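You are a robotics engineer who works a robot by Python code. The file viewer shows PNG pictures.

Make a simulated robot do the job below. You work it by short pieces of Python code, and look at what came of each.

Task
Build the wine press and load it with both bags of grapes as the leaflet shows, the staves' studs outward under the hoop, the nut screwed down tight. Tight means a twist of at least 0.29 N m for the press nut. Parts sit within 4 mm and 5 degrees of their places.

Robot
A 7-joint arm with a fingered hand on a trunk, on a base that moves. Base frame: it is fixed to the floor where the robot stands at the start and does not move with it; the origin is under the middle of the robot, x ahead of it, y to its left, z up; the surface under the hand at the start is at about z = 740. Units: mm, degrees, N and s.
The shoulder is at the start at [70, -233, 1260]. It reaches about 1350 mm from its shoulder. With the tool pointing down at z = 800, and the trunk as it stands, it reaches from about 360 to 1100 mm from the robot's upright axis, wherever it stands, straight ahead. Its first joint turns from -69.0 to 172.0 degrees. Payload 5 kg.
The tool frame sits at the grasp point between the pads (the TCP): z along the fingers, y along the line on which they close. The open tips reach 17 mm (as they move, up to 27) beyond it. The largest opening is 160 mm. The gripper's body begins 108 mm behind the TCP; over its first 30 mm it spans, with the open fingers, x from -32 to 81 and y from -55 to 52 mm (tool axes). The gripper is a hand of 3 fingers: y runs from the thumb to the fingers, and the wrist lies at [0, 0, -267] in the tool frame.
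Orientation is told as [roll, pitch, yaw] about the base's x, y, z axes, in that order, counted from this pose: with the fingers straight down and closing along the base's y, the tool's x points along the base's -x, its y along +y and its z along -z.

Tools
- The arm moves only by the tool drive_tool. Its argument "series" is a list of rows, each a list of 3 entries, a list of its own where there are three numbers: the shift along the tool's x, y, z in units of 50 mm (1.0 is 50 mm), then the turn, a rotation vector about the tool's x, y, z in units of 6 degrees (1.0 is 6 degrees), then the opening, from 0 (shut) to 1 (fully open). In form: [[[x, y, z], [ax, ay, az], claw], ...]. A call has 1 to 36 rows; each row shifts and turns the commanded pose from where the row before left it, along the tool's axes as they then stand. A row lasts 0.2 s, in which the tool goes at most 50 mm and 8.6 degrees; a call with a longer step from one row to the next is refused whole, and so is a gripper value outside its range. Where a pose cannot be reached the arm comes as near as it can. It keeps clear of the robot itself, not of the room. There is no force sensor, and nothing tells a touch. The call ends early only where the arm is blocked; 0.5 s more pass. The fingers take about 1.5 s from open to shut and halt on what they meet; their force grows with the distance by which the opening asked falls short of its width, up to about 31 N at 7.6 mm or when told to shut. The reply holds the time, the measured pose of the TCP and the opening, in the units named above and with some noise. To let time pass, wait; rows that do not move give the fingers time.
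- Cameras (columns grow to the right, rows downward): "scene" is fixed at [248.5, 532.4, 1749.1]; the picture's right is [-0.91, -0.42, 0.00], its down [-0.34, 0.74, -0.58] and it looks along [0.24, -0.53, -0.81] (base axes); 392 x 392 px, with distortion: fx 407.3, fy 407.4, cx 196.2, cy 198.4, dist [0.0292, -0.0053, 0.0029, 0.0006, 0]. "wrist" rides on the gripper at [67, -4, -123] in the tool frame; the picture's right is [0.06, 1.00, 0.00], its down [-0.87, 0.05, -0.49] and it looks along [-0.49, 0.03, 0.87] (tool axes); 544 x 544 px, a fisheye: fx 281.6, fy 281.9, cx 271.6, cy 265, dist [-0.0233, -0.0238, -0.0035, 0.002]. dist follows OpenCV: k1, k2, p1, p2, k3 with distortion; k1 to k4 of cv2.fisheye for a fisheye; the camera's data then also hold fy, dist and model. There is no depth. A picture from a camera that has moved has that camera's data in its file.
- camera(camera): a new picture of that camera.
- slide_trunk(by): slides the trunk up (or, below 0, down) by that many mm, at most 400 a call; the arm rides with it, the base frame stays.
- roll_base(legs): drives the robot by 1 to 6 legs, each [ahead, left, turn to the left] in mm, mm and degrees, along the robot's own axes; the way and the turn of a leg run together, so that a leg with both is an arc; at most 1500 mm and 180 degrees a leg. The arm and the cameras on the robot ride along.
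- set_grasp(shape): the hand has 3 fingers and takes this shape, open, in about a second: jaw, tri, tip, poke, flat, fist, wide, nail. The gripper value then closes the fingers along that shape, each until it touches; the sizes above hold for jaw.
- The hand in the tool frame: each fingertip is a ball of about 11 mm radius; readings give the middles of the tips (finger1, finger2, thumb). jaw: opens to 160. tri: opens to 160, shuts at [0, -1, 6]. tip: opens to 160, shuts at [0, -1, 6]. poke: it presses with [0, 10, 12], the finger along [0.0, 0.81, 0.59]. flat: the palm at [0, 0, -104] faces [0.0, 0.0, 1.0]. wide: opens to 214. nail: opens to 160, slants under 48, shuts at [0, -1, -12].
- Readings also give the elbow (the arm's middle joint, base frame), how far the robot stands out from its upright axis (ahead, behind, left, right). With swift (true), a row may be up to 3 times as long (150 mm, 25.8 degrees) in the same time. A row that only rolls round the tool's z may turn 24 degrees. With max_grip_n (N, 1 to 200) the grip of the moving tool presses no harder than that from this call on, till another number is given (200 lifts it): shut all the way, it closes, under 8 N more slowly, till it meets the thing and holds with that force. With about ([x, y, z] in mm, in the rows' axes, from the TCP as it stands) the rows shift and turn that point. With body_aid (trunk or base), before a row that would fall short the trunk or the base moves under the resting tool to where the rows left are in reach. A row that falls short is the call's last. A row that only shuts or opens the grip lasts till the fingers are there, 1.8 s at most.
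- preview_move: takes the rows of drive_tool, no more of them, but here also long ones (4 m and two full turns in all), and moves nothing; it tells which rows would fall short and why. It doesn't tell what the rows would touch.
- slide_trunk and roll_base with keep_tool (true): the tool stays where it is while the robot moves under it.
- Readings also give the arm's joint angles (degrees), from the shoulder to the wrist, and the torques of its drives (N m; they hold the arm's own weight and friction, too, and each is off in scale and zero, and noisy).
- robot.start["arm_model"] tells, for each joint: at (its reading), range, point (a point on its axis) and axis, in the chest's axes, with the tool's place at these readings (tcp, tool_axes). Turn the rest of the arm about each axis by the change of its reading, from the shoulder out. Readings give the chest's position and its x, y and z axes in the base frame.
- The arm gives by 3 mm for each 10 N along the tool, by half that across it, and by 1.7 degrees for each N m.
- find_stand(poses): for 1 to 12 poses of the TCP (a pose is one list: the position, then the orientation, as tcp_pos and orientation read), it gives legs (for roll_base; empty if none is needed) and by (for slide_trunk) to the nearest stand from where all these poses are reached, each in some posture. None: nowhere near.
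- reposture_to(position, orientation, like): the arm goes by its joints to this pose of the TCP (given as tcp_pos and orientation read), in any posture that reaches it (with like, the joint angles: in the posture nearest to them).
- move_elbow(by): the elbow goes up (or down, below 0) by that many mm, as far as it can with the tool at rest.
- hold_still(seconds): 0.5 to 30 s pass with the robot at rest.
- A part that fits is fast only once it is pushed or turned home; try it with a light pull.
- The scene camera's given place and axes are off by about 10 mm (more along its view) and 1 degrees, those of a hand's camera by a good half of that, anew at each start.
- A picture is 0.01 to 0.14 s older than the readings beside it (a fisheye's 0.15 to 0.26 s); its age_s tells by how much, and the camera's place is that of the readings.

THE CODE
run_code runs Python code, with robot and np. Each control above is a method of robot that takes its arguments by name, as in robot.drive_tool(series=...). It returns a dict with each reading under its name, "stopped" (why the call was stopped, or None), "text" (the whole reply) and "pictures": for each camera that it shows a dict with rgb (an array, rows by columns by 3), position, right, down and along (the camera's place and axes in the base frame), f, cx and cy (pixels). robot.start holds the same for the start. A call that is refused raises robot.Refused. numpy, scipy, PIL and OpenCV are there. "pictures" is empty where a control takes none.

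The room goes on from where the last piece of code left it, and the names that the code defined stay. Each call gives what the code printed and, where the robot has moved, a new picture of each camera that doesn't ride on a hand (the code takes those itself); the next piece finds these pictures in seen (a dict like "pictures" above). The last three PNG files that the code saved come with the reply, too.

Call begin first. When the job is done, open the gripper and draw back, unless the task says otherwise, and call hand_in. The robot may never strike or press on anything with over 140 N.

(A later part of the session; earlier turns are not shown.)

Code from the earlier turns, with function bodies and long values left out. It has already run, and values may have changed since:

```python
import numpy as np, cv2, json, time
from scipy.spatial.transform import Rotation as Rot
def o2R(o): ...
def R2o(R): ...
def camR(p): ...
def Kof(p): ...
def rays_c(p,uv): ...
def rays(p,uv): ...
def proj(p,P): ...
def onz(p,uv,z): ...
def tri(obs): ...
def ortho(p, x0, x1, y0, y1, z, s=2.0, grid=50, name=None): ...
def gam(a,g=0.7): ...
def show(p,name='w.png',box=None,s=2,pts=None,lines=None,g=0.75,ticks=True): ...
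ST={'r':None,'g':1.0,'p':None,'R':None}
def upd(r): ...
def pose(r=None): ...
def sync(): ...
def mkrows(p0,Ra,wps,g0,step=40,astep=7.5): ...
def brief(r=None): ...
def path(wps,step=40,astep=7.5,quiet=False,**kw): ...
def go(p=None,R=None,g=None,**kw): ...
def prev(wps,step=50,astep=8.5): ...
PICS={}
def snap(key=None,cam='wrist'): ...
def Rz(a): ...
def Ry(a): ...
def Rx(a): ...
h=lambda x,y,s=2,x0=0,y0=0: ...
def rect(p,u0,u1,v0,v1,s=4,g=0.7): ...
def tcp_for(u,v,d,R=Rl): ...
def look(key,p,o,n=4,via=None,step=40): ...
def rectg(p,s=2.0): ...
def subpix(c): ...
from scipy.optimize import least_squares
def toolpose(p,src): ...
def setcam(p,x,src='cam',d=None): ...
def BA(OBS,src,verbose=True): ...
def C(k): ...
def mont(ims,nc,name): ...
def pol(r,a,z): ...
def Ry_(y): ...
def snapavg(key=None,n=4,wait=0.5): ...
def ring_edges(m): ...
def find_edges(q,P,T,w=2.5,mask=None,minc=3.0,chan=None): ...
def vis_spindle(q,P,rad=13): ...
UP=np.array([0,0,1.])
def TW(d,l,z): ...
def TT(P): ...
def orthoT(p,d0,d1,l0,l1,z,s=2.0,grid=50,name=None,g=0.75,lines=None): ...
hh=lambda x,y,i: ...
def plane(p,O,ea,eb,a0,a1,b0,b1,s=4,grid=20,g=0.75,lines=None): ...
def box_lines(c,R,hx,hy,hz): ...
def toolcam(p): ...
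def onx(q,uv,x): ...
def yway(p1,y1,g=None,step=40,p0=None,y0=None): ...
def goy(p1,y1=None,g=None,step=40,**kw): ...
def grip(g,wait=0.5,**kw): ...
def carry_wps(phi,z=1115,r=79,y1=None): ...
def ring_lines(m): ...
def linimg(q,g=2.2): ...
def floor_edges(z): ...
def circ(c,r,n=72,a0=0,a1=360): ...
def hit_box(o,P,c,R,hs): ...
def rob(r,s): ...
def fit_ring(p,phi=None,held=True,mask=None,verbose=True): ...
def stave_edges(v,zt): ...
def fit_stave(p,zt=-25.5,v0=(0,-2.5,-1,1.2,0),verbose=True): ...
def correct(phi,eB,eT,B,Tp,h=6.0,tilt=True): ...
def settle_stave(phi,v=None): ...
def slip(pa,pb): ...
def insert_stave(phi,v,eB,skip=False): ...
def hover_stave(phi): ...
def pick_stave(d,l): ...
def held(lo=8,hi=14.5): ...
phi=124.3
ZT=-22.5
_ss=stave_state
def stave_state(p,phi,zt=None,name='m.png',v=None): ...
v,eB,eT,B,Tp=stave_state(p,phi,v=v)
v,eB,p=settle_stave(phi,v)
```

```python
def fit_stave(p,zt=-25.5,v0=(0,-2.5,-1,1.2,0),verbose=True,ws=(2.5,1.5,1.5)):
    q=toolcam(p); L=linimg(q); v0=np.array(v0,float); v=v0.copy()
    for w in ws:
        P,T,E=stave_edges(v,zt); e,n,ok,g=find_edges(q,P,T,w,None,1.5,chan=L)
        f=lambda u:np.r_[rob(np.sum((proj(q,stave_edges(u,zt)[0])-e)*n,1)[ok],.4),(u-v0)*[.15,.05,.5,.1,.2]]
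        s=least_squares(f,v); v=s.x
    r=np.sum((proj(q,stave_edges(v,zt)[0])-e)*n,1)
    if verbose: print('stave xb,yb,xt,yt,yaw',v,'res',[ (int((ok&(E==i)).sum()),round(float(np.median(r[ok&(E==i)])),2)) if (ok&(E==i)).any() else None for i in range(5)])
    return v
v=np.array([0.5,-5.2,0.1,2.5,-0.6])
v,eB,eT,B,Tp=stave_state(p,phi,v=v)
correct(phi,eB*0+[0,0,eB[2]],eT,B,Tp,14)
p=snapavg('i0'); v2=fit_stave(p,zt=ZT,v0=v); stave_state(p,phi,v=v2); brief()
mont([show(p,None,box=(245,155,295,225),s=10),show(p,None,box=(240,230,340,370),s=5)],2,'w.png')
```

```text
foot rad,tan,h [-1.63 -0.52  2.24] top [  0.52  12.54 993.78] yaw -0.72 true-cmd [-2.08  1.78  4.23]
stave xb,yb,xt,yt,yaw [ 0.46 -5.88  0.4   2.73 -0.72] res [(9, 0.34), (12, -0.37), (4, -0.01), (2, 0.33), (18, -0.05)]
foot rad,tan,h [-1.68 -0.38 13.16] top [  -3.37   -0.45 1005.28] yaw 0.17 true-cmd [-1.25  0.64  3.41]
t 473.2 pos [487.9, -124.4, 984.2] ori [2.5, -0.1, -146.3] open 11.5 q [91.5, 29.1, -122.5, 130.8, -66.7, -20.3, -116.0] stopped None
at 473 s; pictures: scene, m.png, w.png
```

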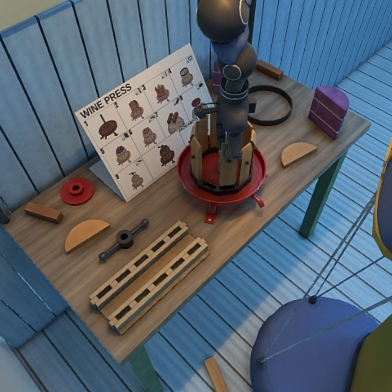

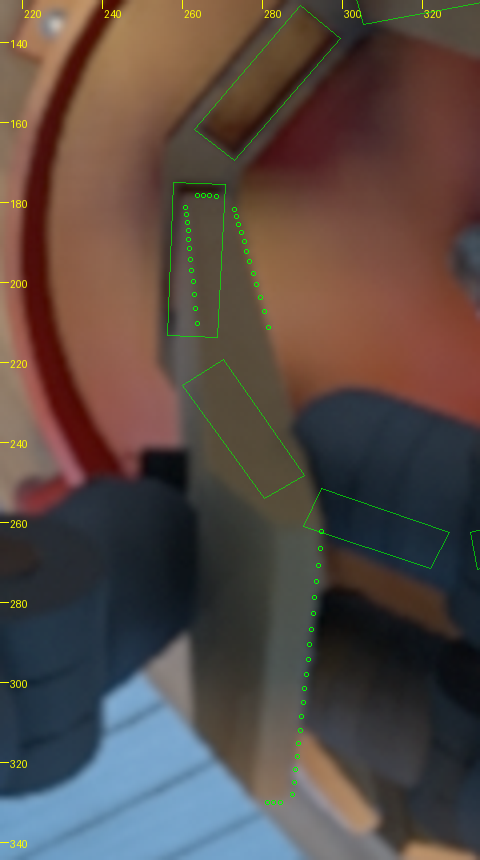

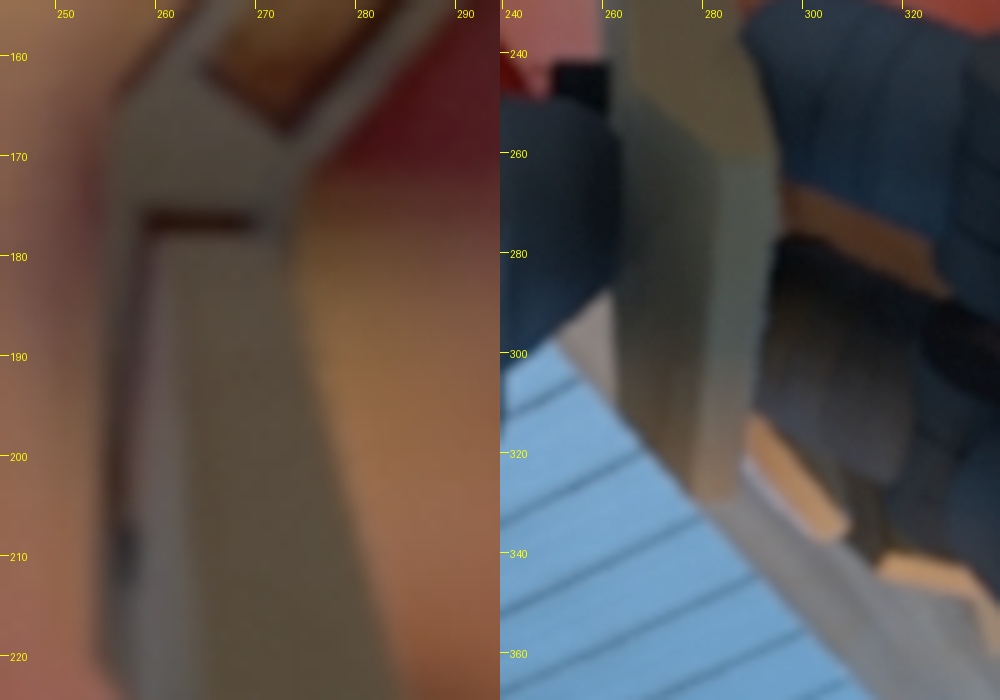

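```python
v=v2.copy()
v,eB,eT,B,Tp=stave_state(p,phi,v=v); correct(phi,eB,eT,B,Tp,6)
v,eB,p=settle_stave(phi,v)
show(p,'w.png',box=(250,160,290,200),s=18); brief()
```

```text
foot rad,tan,h [-1.68 -0.38 13.16] top [  -3.37   -0.45 1005.28] yaw 0.17 true-cmd [-1.25  0.64  3.41]
foot rad,tan,h [-0.13  0.69  6.52] top [  0.09  -0.16 998.64] yaw 0.1 true-cmd [-1.28  0.74  3.99]
foot rad,tan,h [-0.32  0.04  2.48] top [ -0.16  -0.74 994.6 ] yaw 0.1 true-cmd [-1.06  0.47  3.47]
t 475.7 pos [484.7, -121.7, 972.5] ori [3.1, -0.3, -146.4] open 11.5 q [90.4, 28.0, -122.9, 130.0, -67.0, -21.4, -115.3] stopped None
at 476 s; pictures: scene, m.png, w.png
```

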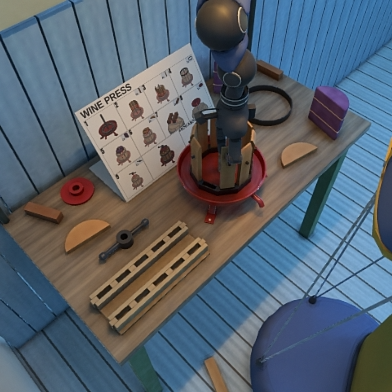

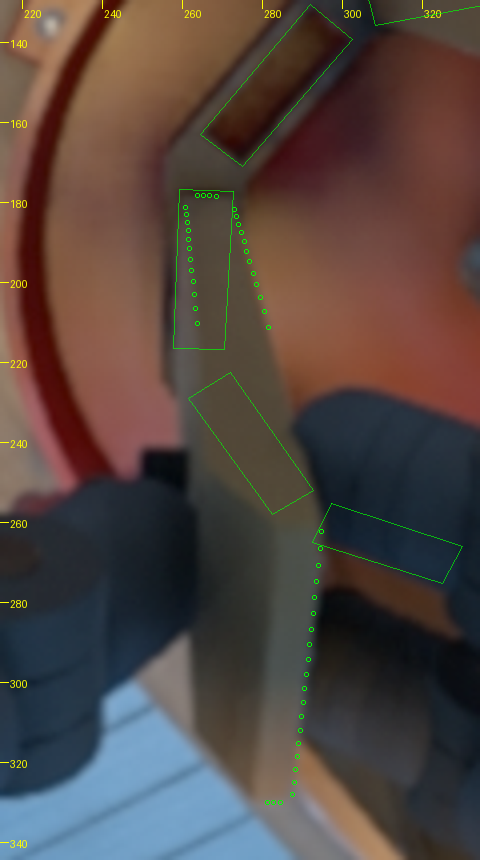

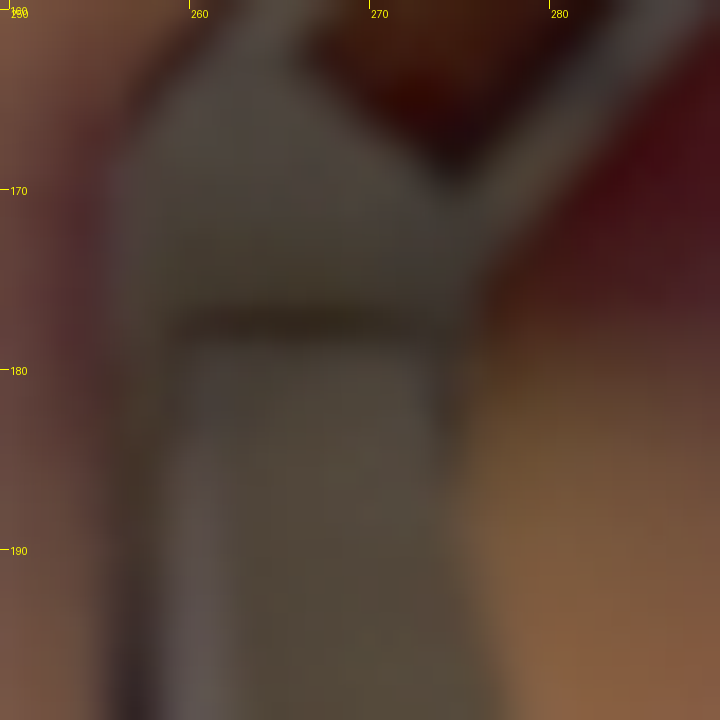

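```python
v[1]+=0.4
go(ST['p']+0.7*(pol(1,phi,0)-pol(0,phi,0)),quiet=True)
I2=insert_stave(phi,v,eB); I2.save('w.png')
```

```text
foot rad,tan,h [-0.04 -0.33 -4.5 ] top [  0.79  -1.04 987.6 ] yaw 0.16 true-cmd [-0.92  0.82  3.94]
   slip [-0.26 -0.06  1.  ] dtq [0.37 0.23 0.05 0.05]
foot rad,tan,h [  0.43   0.03 -14.08] top [  1.14  -0.72 978.03] yaw 0.23 true-cmd [-1.19  1.05  3.87]
   slip [-0.72 -0.04  0.99] dtq [ 0.01  0.77 -0.07  0.78]
foot rad,tan,h [  0.29  -0.8  -21.87] top [  1.02  -1.62 970.23] yaw 0.24 true-cmd [-0.57  1.69  4.39]
   slip [-0.78 -0.35  0.99] dtq [0.39 1.12 0.06 0.3 ]
open 24.4 [[14.6, 22.1, 5.5], [-14.7, 21.8, 5.9], [0.2, -23.6, 4.3]] None
ring d [ 0.46 -0.93 -0.58 -0.01 -0.   -0.  ] n 23 26 med 0.28
at 484 s; pictures: scene, m.png, w.png
```

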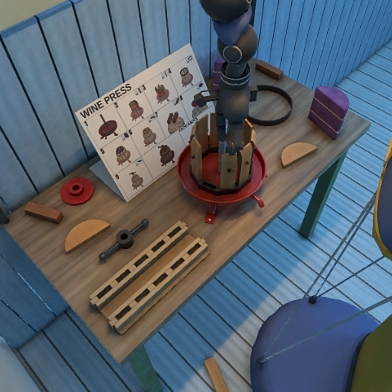

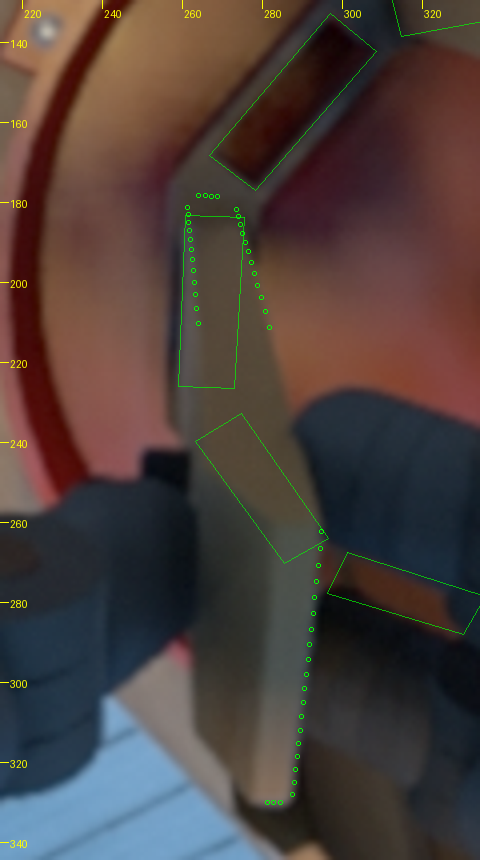

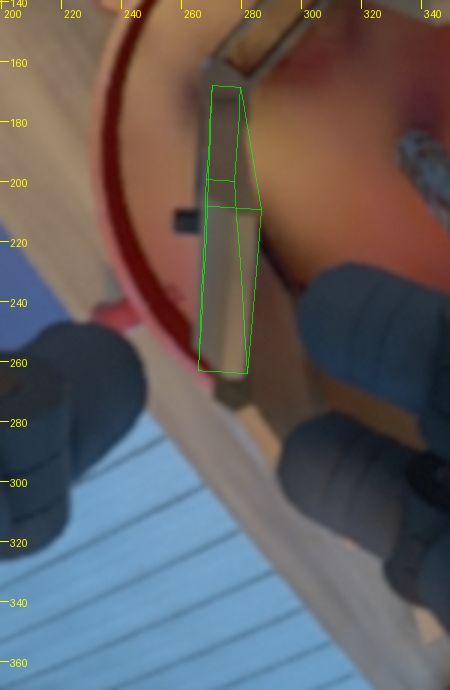

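```python
path([(pol(79,phi,1100),Ry_(214.3),None,25)])
goy(TW(-100,330,1100),180,g=1.0)
p=snapavg('b1',2); 
goy(TW(-100,330,1100),120); p1=snapavg('b1b',2)
for k in ('c5','c6','d1'): pass
mont([orthoT(C(k),-2000,0,-1000,1000,0,s=0.38,grid=200) for k in ('b1','b1b','c5','c6')],2,'m.png')
```

```text
at [ 485.7 -122.6 1105. ] err [-1.9   2.82  5.  ] aerr [ 0.42 -0.08 -0.3 ] open 24.4 q [101.2, 33.3, -115.3, 137.9, -70.1, -7.9, -112.9]
at [ 548.2  157.3 1106. ] err [-1.01  3.59  6.  ] aerr [-0.1 -0.1 -0. ] open 158.3 q [100.4, 3.4, -109.4, 113.7, -69.0, 1.8, -70.9]
at [ 548.   155.5 1105.4] err [-1.21  1.79  5.4 ] aerr [ 0.01 -0.22  0.1 ] open 158.3 q [99.2, 3.8, -107.6, 113.7, -71.0, 1.3, -11.2]
at 490 s; pictures: scene, m.png
```

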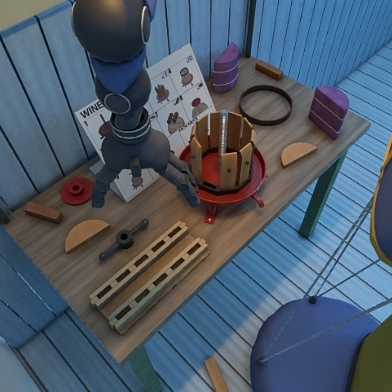

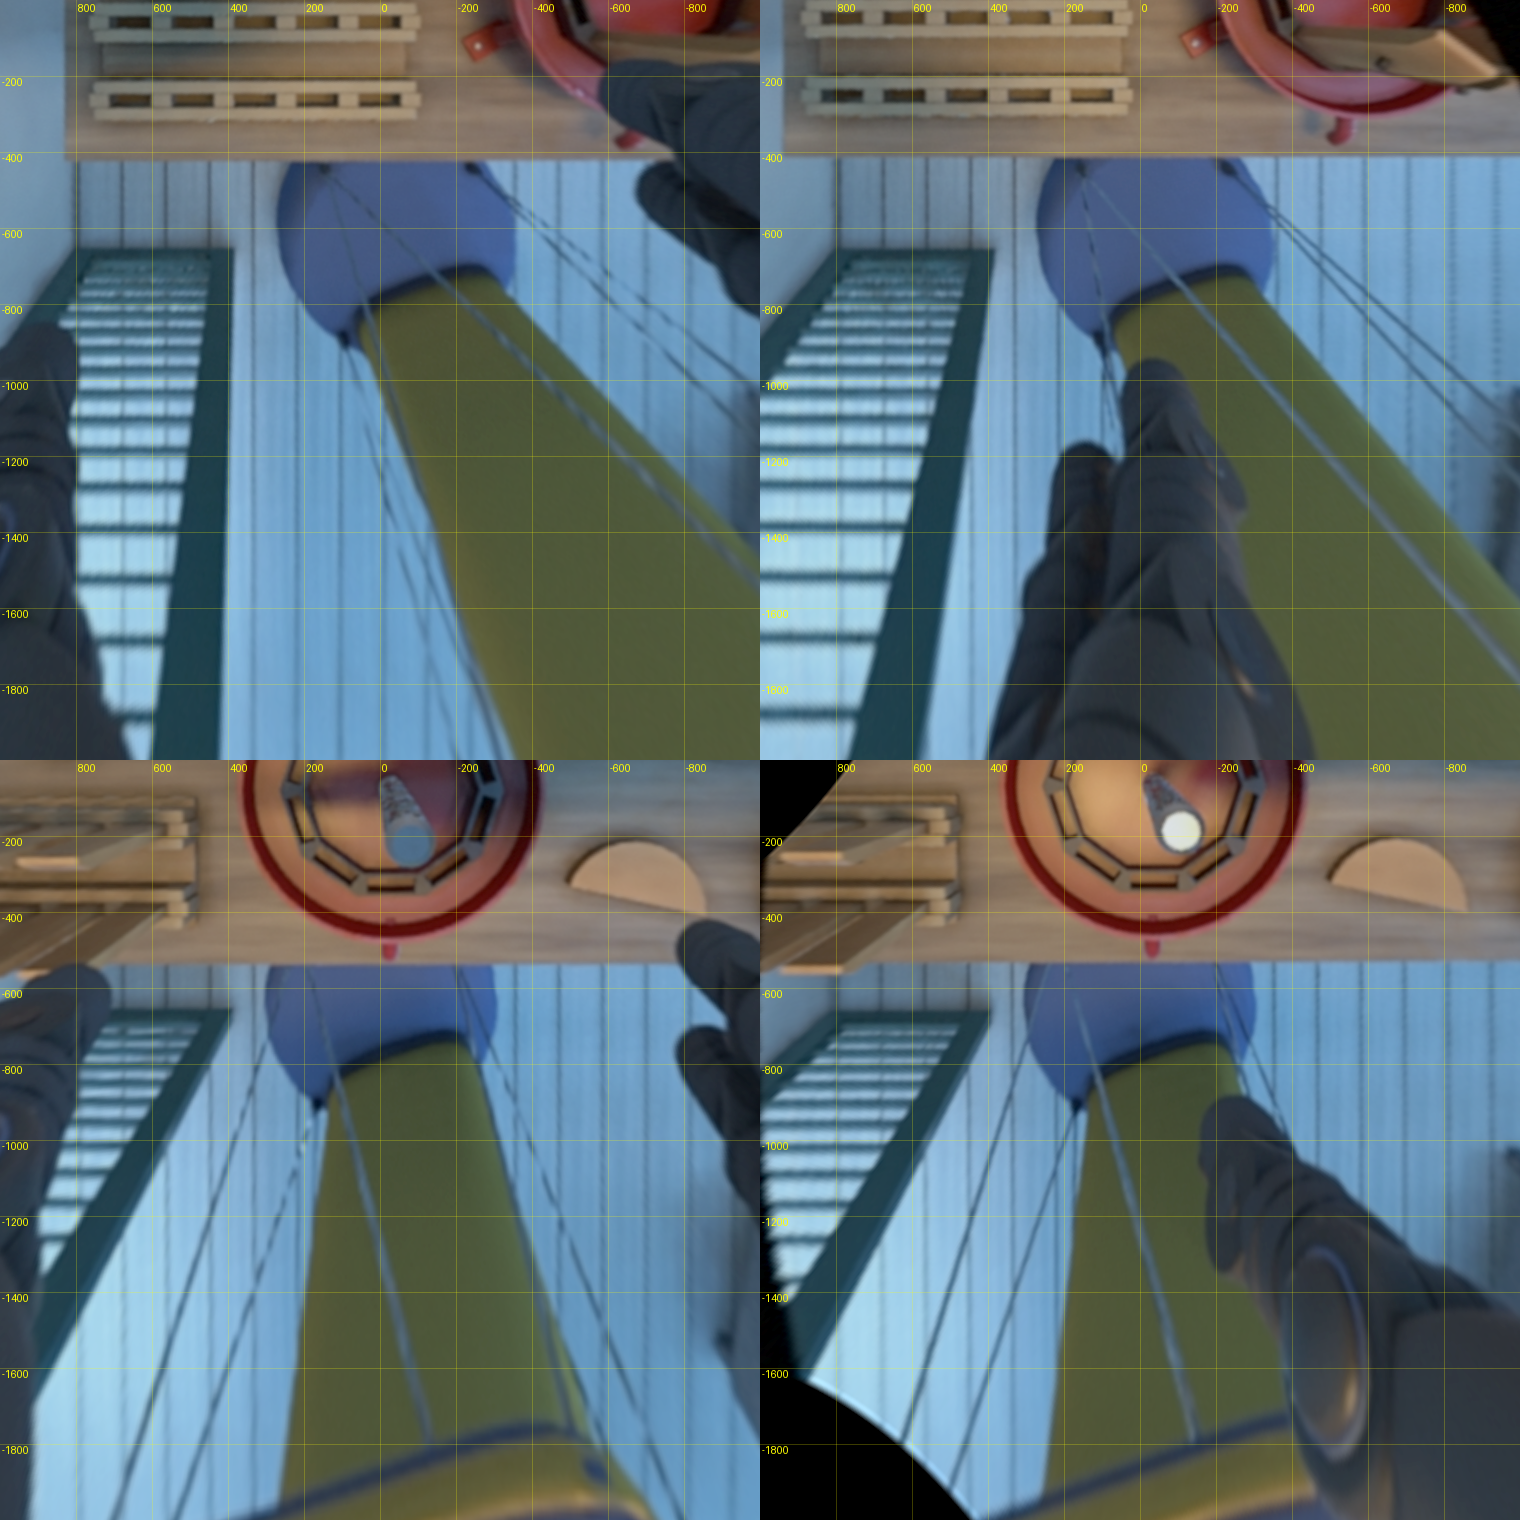

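```python
goy(TW(0,150,1120),150); goy(TW(0,-400,1120),185)
p=snapavg('b2',3); print(ST['r']['elbow'],ST['r']['stands out'])
goy(TW(100,-370,1060),70); snapavg('b3',3)
goy(TW(60,-370,1060),-20); snapavg('b4',3)
mont([orthoT(C('b2'),-2000,0,-1000,1000,0,s=0.41,grid=200)]+[show(C(k),None,s=1.5) for k in ('b2','b3','b4')],2,'m.png')
```

```text
at [ 582.9  -45.1 1122.8] err [0.22 4.36 2.8 ] aerr [0. 0. 0.] open 158.3 q [104.4, 24.6, -114.2, 124.2, -68.0, 0.6, -53.0]
at [ 417.5 -497.5 1123.9] err [20.22 69.77  3.9 ] aerr [ 0.08  0.4  -4.8 ] open 158.3 q [114.9, 88.2, -123.2, 138.0, -84.1, -5.8, -130.8]
[123.8, -795.0, 1539.3] [508.0, 280.0, 280.0, 888.0]
at [ 521.4 -511.2 1064.9] err [19.86 61.53  4.9 ] aerr [ 0.08  0.18 -5.  ] open 158.3 q [104.0, 78.0, -122.3, 123.4, -73.0, -7.8, -21.6]
at [ 484.9 -495.6 1064.8] err [21.02 63.65  4.8 ] aerr [ 0.04  0.09 -5.  ] open 158.3 q [100.9, 80.3, -119.5, 128.2, -74.1, -10.2, 70.9]
at 504 s; pictures: scene, m.png
```

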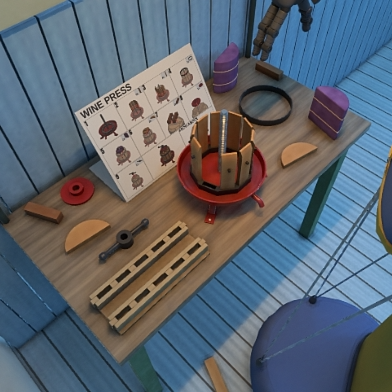

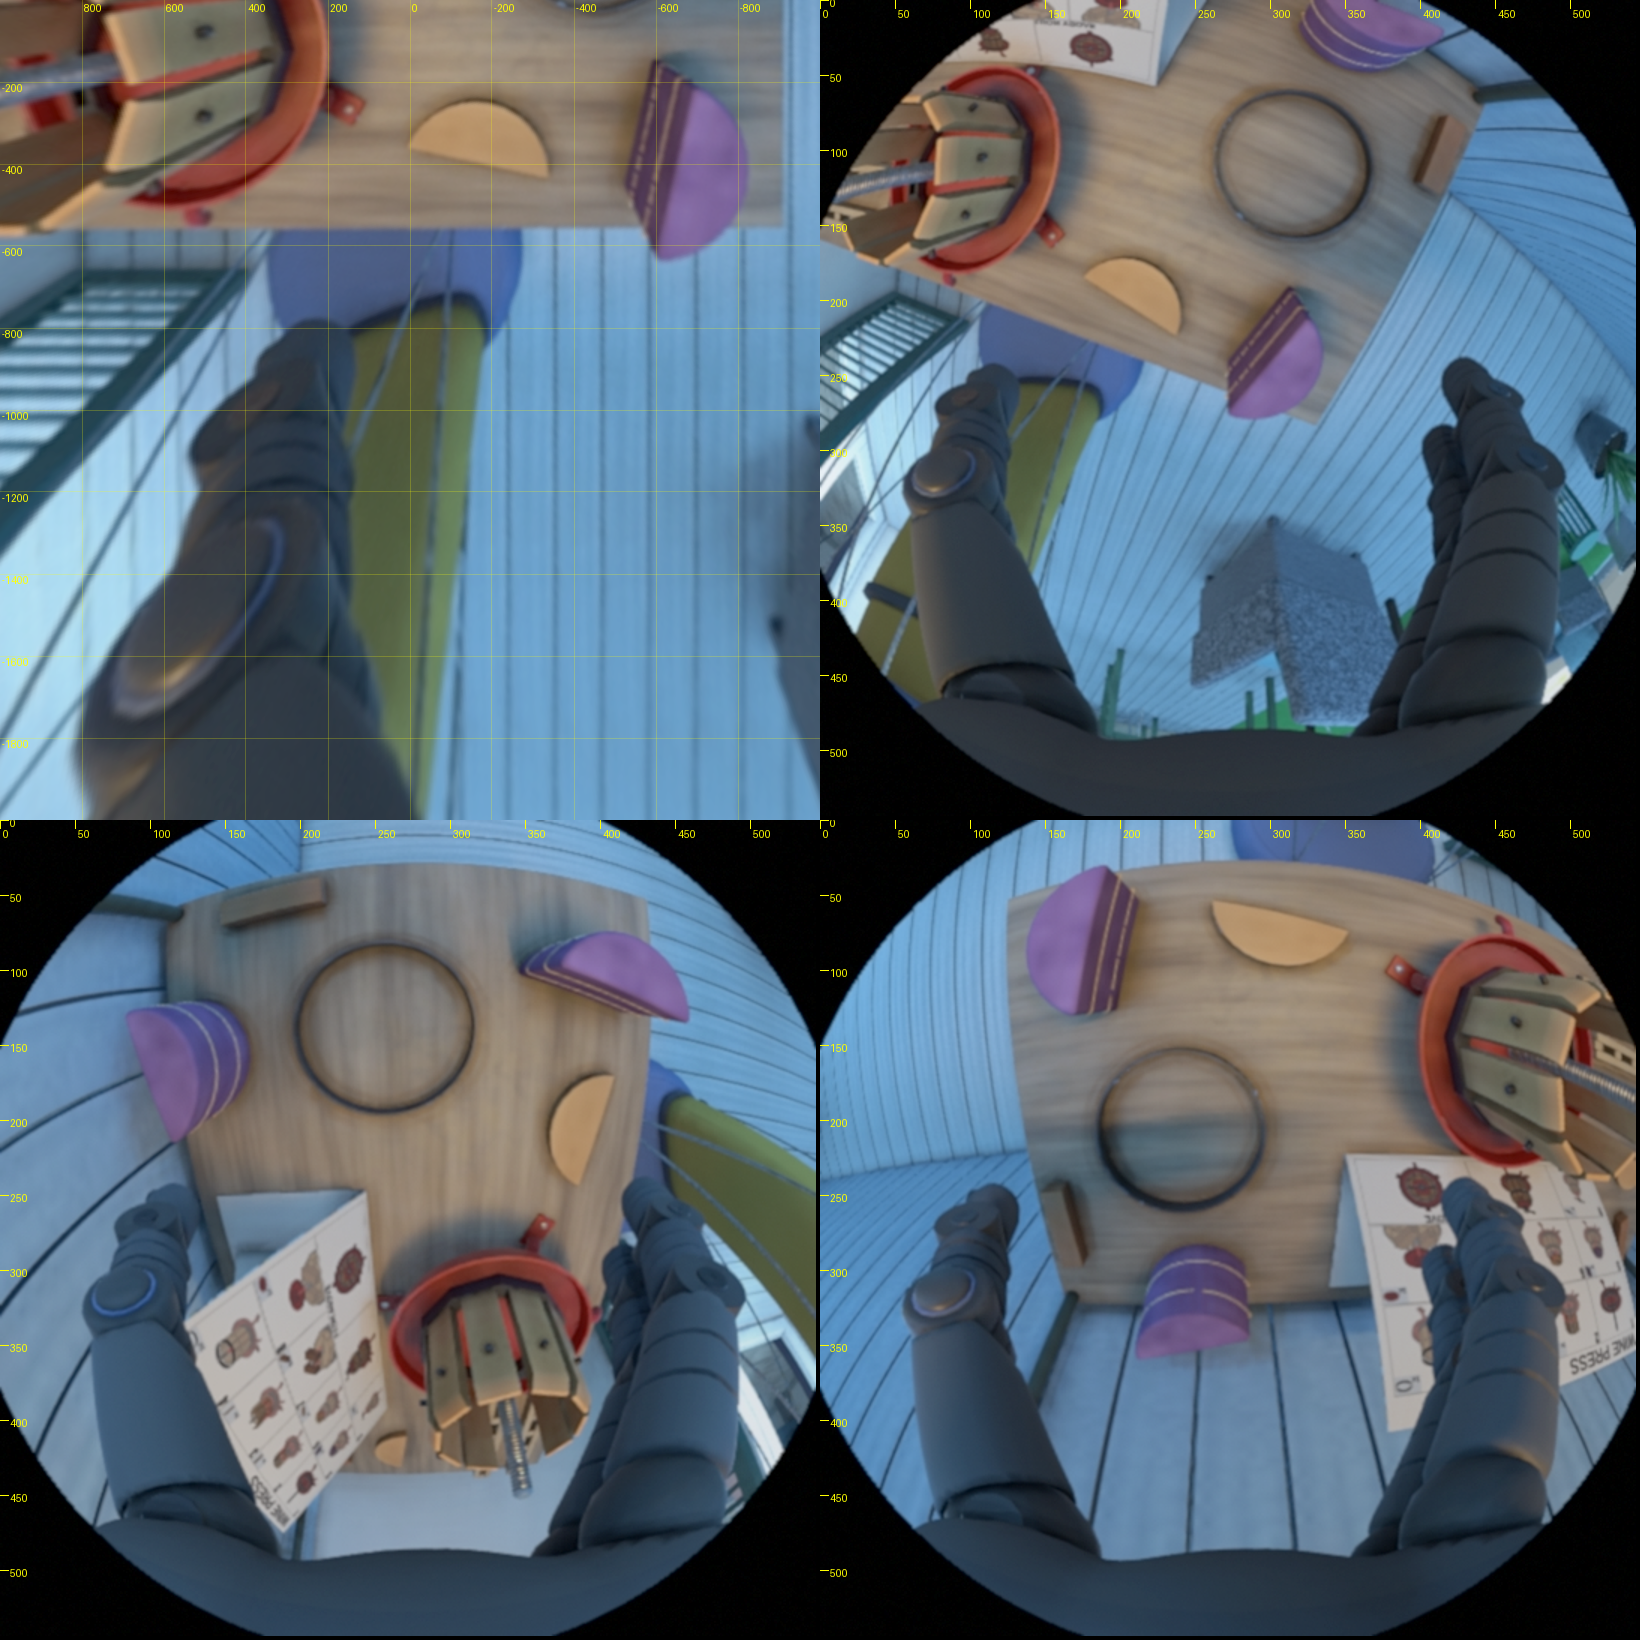

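```python
def path(wps,step=40,astep=7.5,quiet=False,**kw):
    rows,p,R,g=mkrows(ST['p'],ST['R'],wps,ST['g'],step,astep)
    for i in range(0,len(rows),36):
        r=upd(robot.drive_tool(series=rows[i:i+36],**kw))
        if r['stopped'] or 'short' in r['text']:
            print('STOPPED',r['text']); sync(); ST['g']=g; raise RuntimeError('stopped')
    ST['p'],ST['R'],ST['g']=p,R,g
    pm,Rm=pose(); ae=Rot.from_matrix(Rm@R.T).as_rotvec(degrees=True)
    if not quiet: print('at',pm,'err',pm-p,'aerr',ae,'open',r['opening'],'q',r['joint angles'])
    if np.linalg.norm(pm-p)>12 or np.linalg.norm(ae)>3:
        print('OFF',r['text']); sync(); raise RuntimeError('off track')
    return r
sync(); ST['yaw']=R2o(ST['R'])[2]; print(ST['yaw'])
hq=lambda x,y,i:((x-820*(i%2))/1.5-.5,(y-820*(i//2))/1.5-.5)
print('fence foot',TT(onz(C('b2'),[hq(1447,197,1),hq(1540,280,1),hq(1600,400,1)],0)),TT(onz(C('b4'),[hq(1020,1153,3),hq(830,1165,3)],0)))
print('table',TT(onz(C('b4'),[hq(1008,900,3),hq(1062,1300,3)],740)))
goy(TW(-100,-100,1120),-19.7); goy(TW(-150,100,1120),-19.7)
print(robot.find_stand(poses=[[359,181,15,0,0,-38+180],[359,181,200,0,0,-38+180]])['text'])
print(robot.find_stand(poses=[[359,181,15,0,0,-38],[359,181,200,0,0,-38]])['text'])
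```

```text
-24.6
fence foot [[  365.52  -920.75     0.  ]
 [  351.78 -1443.85     0.  ]
 [  157.71 -2290.42     0.  ]] [[  377.9   -985.28     0.  ]
 [  305.06 -2174.55     0.  ]]
table [[-188.2  -548.67  740.  ]
 [ 360.68 -554.2   740.  ]]
STOPPED t: 507.5
tcp_pos: [431.8, -327.4, 1102.4]
orientation: [-0.1, 0.2, -21.3]
opening: 158.3
shape: jaw
fingertips: [[15.4, 90.4, 5.8], [-14.3, 90.9, 5.7], [0.5, -92.1, 3.6]]
joint angles: [121.6, 54.4, -146.3, 144.4, -58.0, -11.9, 98.8]
joint torques: [20.86, -11.67, 13.7, 4.73, -0.29, 0.49, -0.53]
elbow: [377.0, -677.5, 1695.0]
out of reach, approached as far as the arm can: row 5 (row 5: joint 3, 4 at its end (1 is at the shoulder); short by 9.0 mm and 0.0 degrees)
joints allow a turn about the tool's z of: [70.0, -270.0]
trunk travel left (down, up): [-932.0, 8.0]
robot x, y, heading: [1.2, 0.7, 0.1]
stands out: [519.0, 280.0, 280.0, 779.0]
chest position: [5.3, -6.8, 1540.0]
chest axes: [[1.0, 0.0, -0.0035], [0.0, 1.0, 0.0046], [0.0035, -0.0046, 1.0]]
Traceback (most recent call last):
  File "code68", line 18, in <module>
    goy(TW(-100,-100,1120),-19.7); goy(TW(-150,100,1120),-19.7)
    ~~~^^^^^^^^^^^^^^^^^^^^^^^^^^
  File "code27", line 9, in goy
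    r=path(yway(p1,y1,g,step),**kw); ST['yaw']=y1; return r
  File "code68", line 7, in path
    print('STOPPED',r['text']); sync(); ST['g']=g; raise RuntimeError('stopped')
                                                   ^^^^^^^^^^^^^^^^^^^^^^^^^^^^^
RuntimeError: stopped
at 507 s; pictures: scene
```

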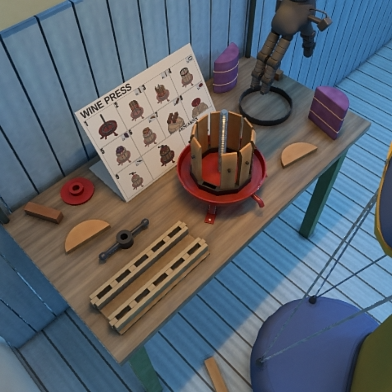

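```python
r=upd(robot.roll_base(legs=[[-437,114,0]])); print(r['text']); sync(); ST['yaw']=R2o(ST['R'])[2]
print(TT(ST['p']))
print(robot.find_stand(poses=[[359,181,15,0,0,-38+180],[359,181,200,0,0,-38+180]])['text'])
print(robot.find_stand(poses=[[359,181,15,0,0,-38],[359,181,200,0,0,-38]])['text'])
```

```text
t: 510.8
tcp_pos: [-18.0, -216.7, 1103.1]
orientation: [0.0, 0.2, -21.4]
opening: 158.3
shape: jaw
fingertips: [[15.4, 90.4, 5.8], [-14.3, 90.9, 5.7], [0.5, -92.1, 3.6]]
joint angles: [121.6, 54.5, -146.3, 144.5, -58.0, -11.9, 98.8]
joint torques: [20.34, -12.61, 14.16, 4.55, -0.06, 0.53, -0.49]
elbow: [-67.9, -565.4, 1694.9]
trunk travel left (down, up): [-931.0, 9.0]
robot x, y, heading: [-445.5, 113.7, -0.3]
stands out: [517.0, 280.0, 280.0, 780.0]
chest position: [-441.8, 106.3, 1540.3]
chest axes: [[1.0, -0.0046, -0.0026], [0.0046, 1.0, 0.0048], [0.0025, -0.0048, 1.0]]
[-509.15 -209.94 1103.1 ]
legs: [[75.0, 0.0, 0.0]]
by: -800.0
legs: [[75.0, 0.0, 0.0]]
by: -800.0
at 511 s; pictures: scene
```

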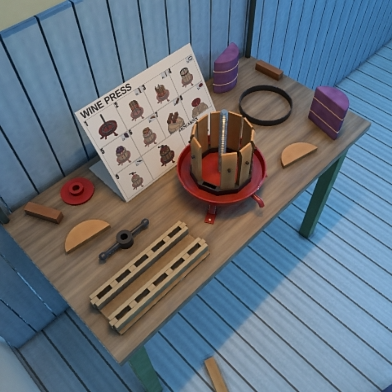

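```python
goy([230,110,1100],-20)
print('elbow',TT(ST['r']['elbow']),'tcp',TT(ST['p']))
for by in (-400,-300):
    r=upd(robot.slide_trunk(by=by)); sync(); brief(); print('elbow',TT(r['elbow']),'tcp',TT(ST['p']))
p=snapavg('f1',3); show(C(p),'w.png')
```

```text
at [ 233.4  110.7 1099.5] err [ 3.4  0.7 -0.5] aerr [-0.  -0.   0.1] open 158.3 q [101.9, 18.7, -116.2, 108.7, -65.5, 3.4, 108.0]
elbow [-324.43 -201.05 1636.5 ] tcp [-385.79  181.24 1100.  ]
t 519.2 pos [231.1, 112.6, 699.5] ori [0.1, -0.1, -19.9] open 158.3 q [102.4, 18.5, -116.8, 108.7, -64.9, 3.7, 108.1] stopped None
elbow [-326.01 -196.94 1243.1 ] tcp [-385.64  184.06  699.5 ]
t 523.4 pos [232.3, 112.1, 400.2] ori [0.1, -0.1, -19.9] open 158.3 q [102.3, 18.5, -116.8, 108.5, -64.9, 3.7, 107.9] stopped None
elbow [-328.65 -202.03  940.  ] tcp [-384.34  183.99  400.2 ]
at 524 s; pictures: scene, w.png
```

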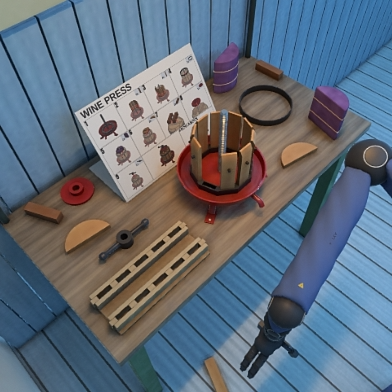

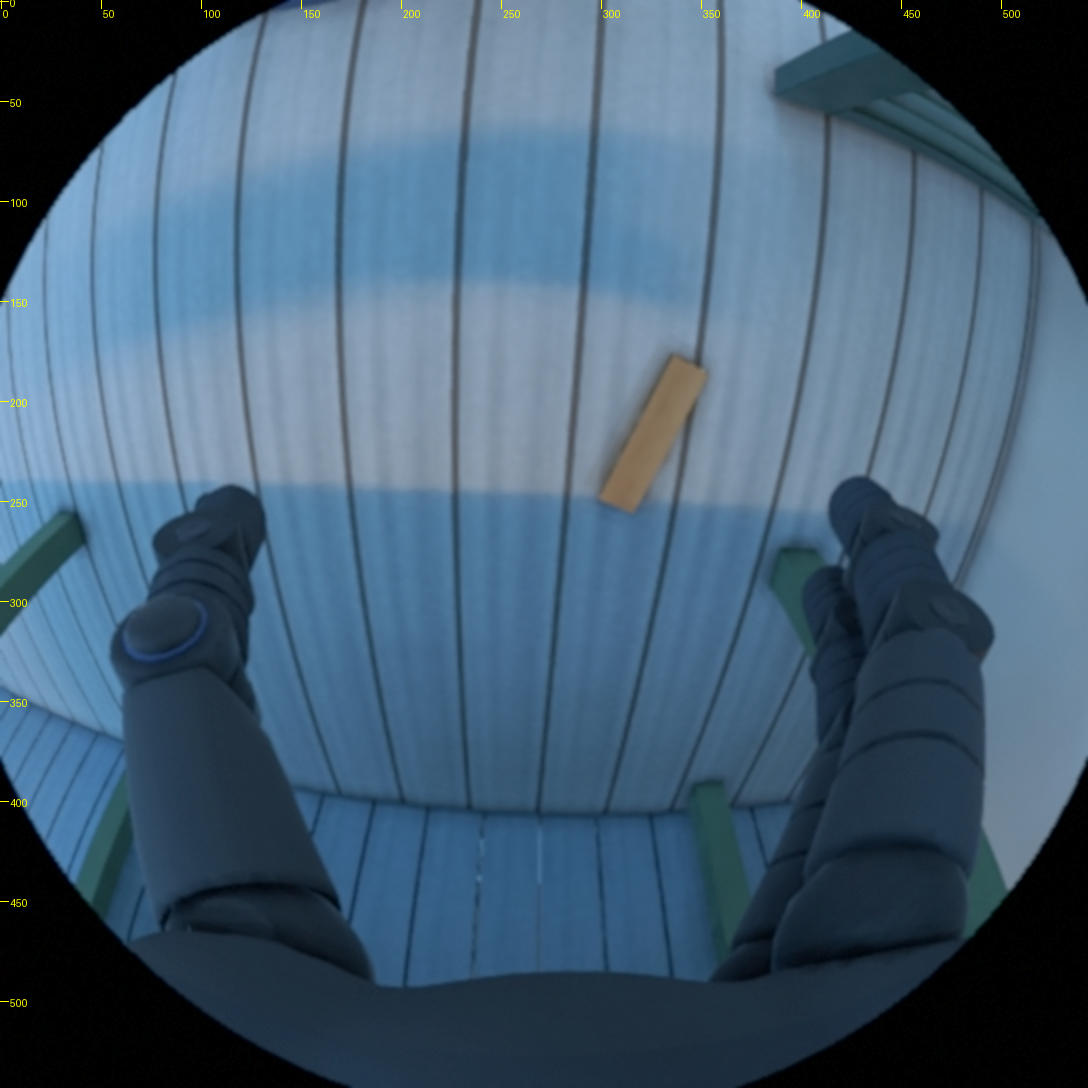

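```python
r=upd(robot.slide_trunk(by=-215)); sync(); brief(); print('elbow',TT(r['elbow']))
ST['yaw']=-20
goy(TW(-350,250,150),-38); print('elbow',TT(ST['r']['elbow']))
p=snapavg('f2',3)
goy(TW(-330,305,100),-38); print('elbow',TT(ST['r']['elbow']))
p=snapavg('f3',3)
goy(TW(-340,330,100),40); print('elbow',TT(ST['r']['elbow']))
p=snapavg('f4',3)
mont([show(C(k),None,s=1.5) for k in ('f2','f3','f4')]+[orthoT(C('f3'),-390,-186,190,394,12,s=4,grid=20)],2,'m.png')
```

```text
t 527.1 pos [232.1, 112.0, 185.4] ori [0.1, -0.1, -19.9] open 158.3 q [102.5, 18.5, -116.8, 108.5, -64.9, 3.9, 107.9] stopped None
elbow [-326.12 -200.49  725.8 ]
at [288.3 161.6 149.3] err [ 1.42 -1.07 -0.7 ] aerr [-0.02  0.14  0.1 ] open 158.3 q [97.7, 12.7, -115.5, 96.0, -65.7, 5.0, 120.4]
elbow [-328.88 -139.98  685.1 ]
at [323.9 203.5  95.5] err [-0.35 -4.21 -4.5 ] aerr [-0.27  0.47 -0.1 ] open 158.3 q [93.6, 6.5, -117.2, 84.9, -64.0, 6.1, 116.6]
elbow [-341.03  -78.47  644.7 ]
at [323.6 231.8  98.8] err [ 0.34 -2.82 -1.2 ] aerr [ 0.01  0.14 -0.1 ] open 158.3 q [99.3, 0.7, -126.9, 84.8, -54.0, 12.3, 44.9]
elbow [-362.11  -30.57  696.9 ]
at 534 s; pictures: scene, m.png
```

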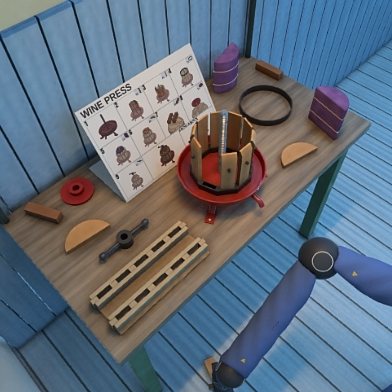

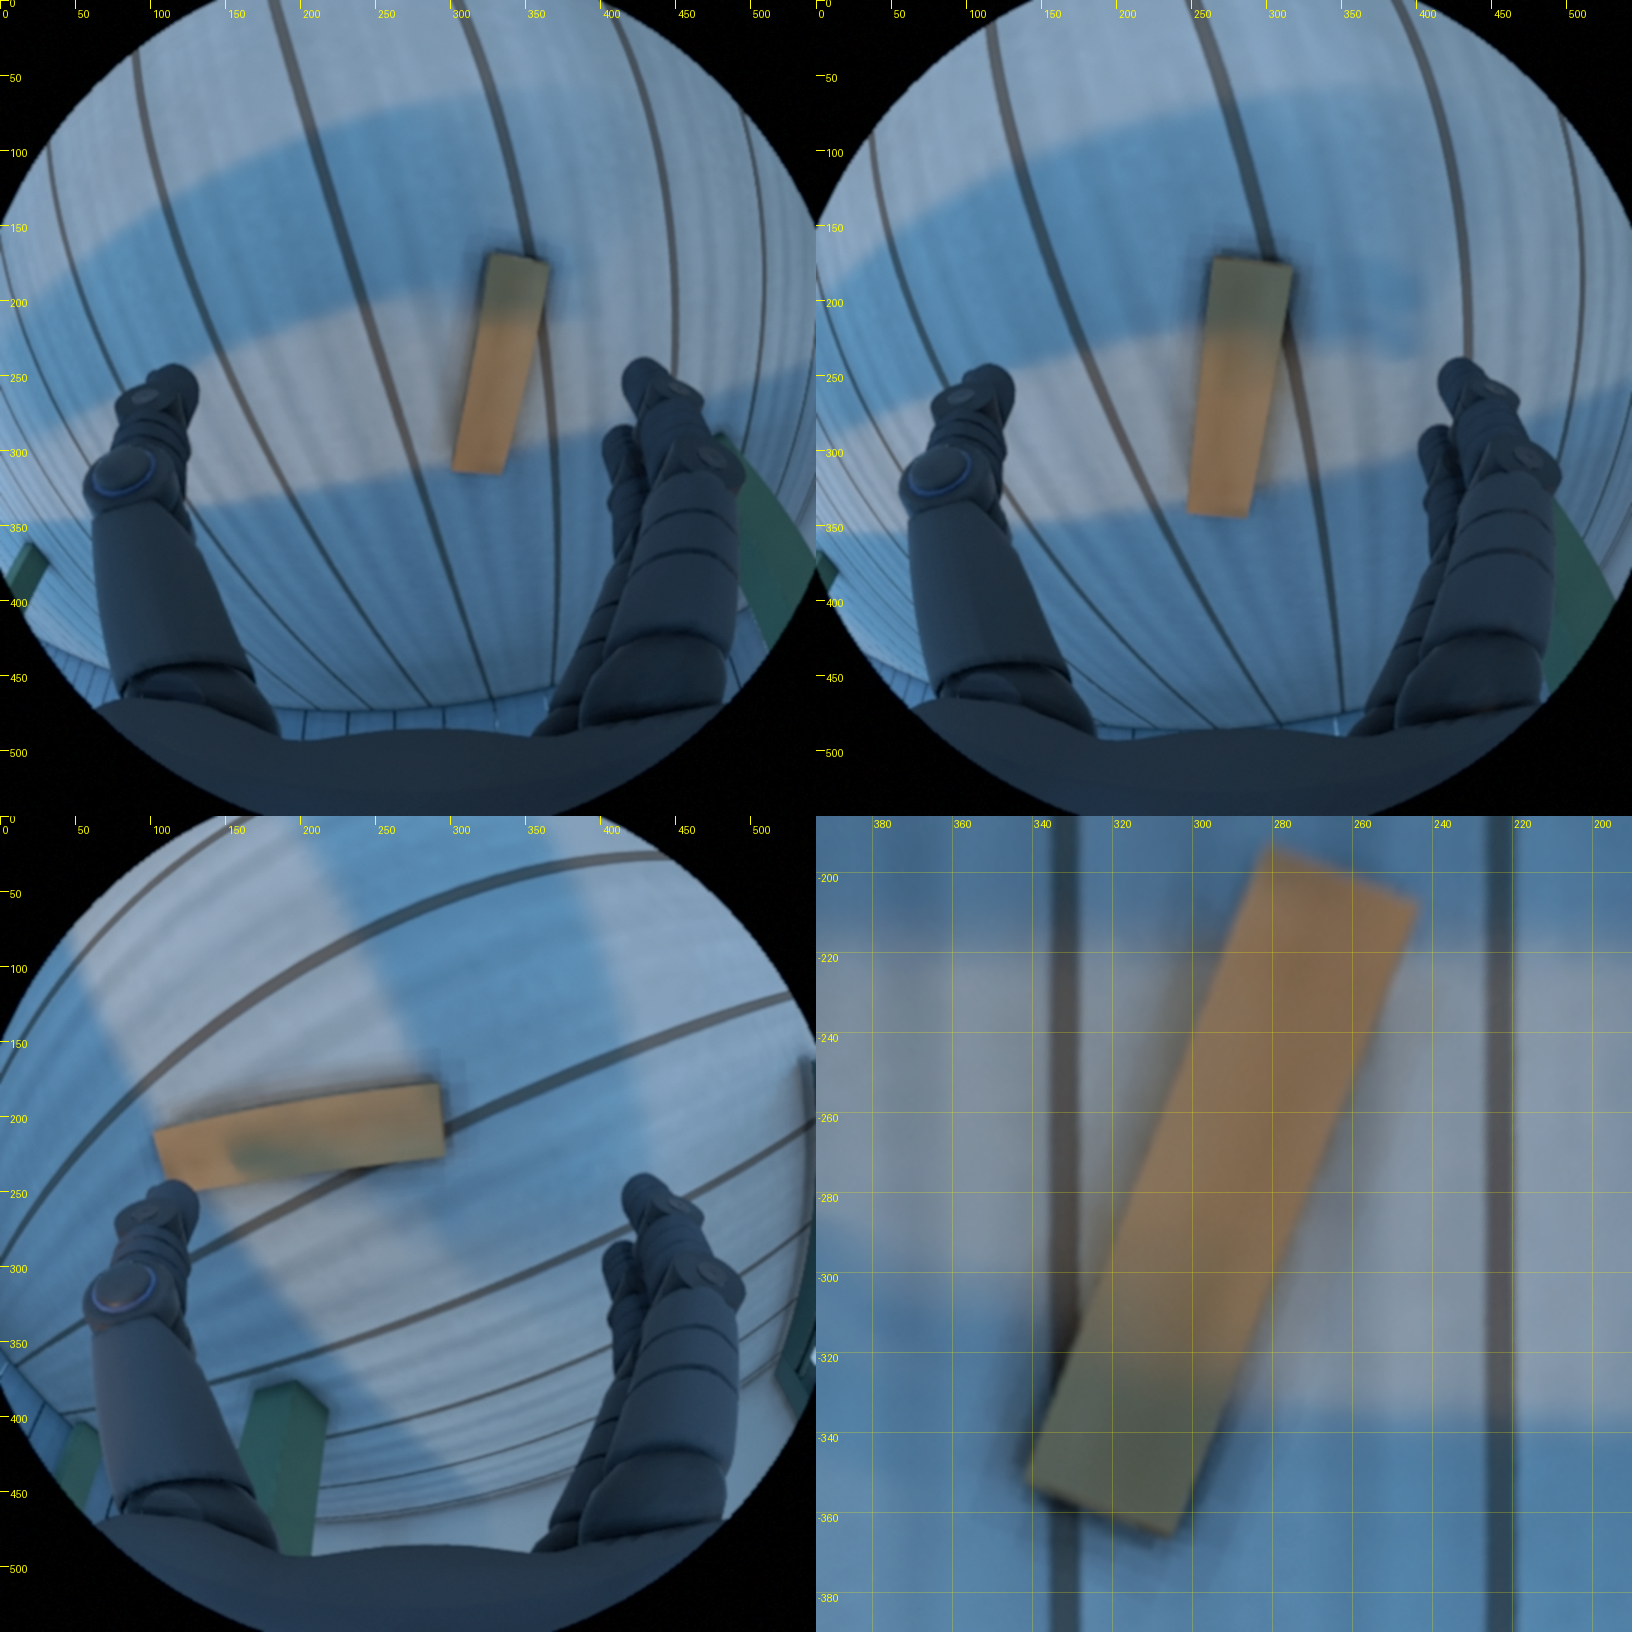

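```python
cs={'nearR':[('f2',hh(490,253,0)),('f3',hh(1213,257,1)),('f4',hh(438,1083,2))],'nearL':[('f2',hh(549,263,0)),('f3',hh(1292,265,1)),('f4',hh(444,1155,2))],
    'farR':[('f2',hh(451,471,0)),('f3',hh(1186,513,1)),('f4',hh(153,1133,2))],'farL':[('f2',hh(502,474,0)),('f3',hh(1248,517,1))]}
CN={}
for nm,o in cs.items():
    X,e=tri([(C(k),u) for k,u in o]); CN[nm]=X; print(nm,X,TT(X),e)
print(np.linalg.norm(CN['nearR']-CN['farR']),np.linalg.norm(CN['nearR']-CN['nearL']))
```

```text
nearR [289.92 220.1   12.19] [-366.49  305.09   12.19] [0.5, 0.3, 0.5]
nearL [315.74 250.59  10.26] [-352.46  342.5    10.26] [0.2, 0.3, 0.4]
farR [407.91 116.97  26.4 ] [-220.64  247.77   26.4 ] [0.7, 0.5, 0.8]
farL [436.83 145.65  21.9 ] [-203.09  284.52   21.9 ] [0.3, 0.3]
157.35121618303856 39.99801959330652
at 534 s; pictures: none, as the robot has not moved
```

```python
top=(CN['farR']+CN['farL'])/2; foot=(CN['nearR']+CN['nearL'])/2; ax=(top-foot)/np.linalg.norm(top-foot); print(ax,np.linalg.norm(top-foot))
az=np.degrees(np.arctan2(ax[1],ax[0])); G=foot+ax*124; print(az,G)
goy([G[0]-20,G[1]+20,110],az+180,g=0.4)
print('elbow',TT(ST['r']['elbow']))
goy([G[0],G[1],60],step=20)
p=snapavg('f5',3); print('elbow',TT(ST['r']['elbow']),ST['r']['fingertips'],ST['r']['opening'])
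Rs=np.c_[ax,np.cross(UP,ax)/np.linalg.norm(np.cross(UP,ax)),np.cross(ax,np.cross(UP,ax))]
show(C(p),'w.png',lines=box_lines(foot+ax*81-5.5*Rs[:,2],Rs,81,19.4,5.5))
```

```text
[ 0.75 -0.65  0.08] 158.9928390612746
-41.03270472678998 [396.06 154.21  21.3 ]
at [376.1 172.6 107.9] err [ 0.04 -1.61 -2.1 ] aerr [0.19 0.37 0.33] open 63.0 q [99.8, 4.8, -127.8, 81.2, -54.7, 15.1, -61.6]
elbow [-349.11  -70.43  699.2 ]
at [395.7 151.3  57.1] err [-0.36 -2.91 -2.9 ] aerr [-0.1   0.35  0.03] open 63.0 q [94.4, 5.5, -126.8, 75.6, -55.6, 12.6, -66.7]
elbow [-344.3   -72.31  646.9 ] [[14.9, 42.3, 7.6], [-15.8, 42.5, 5.8], [0.0, -44.0, 5.0]] 63.0
at 538 s; pictures: scene, w.png
```

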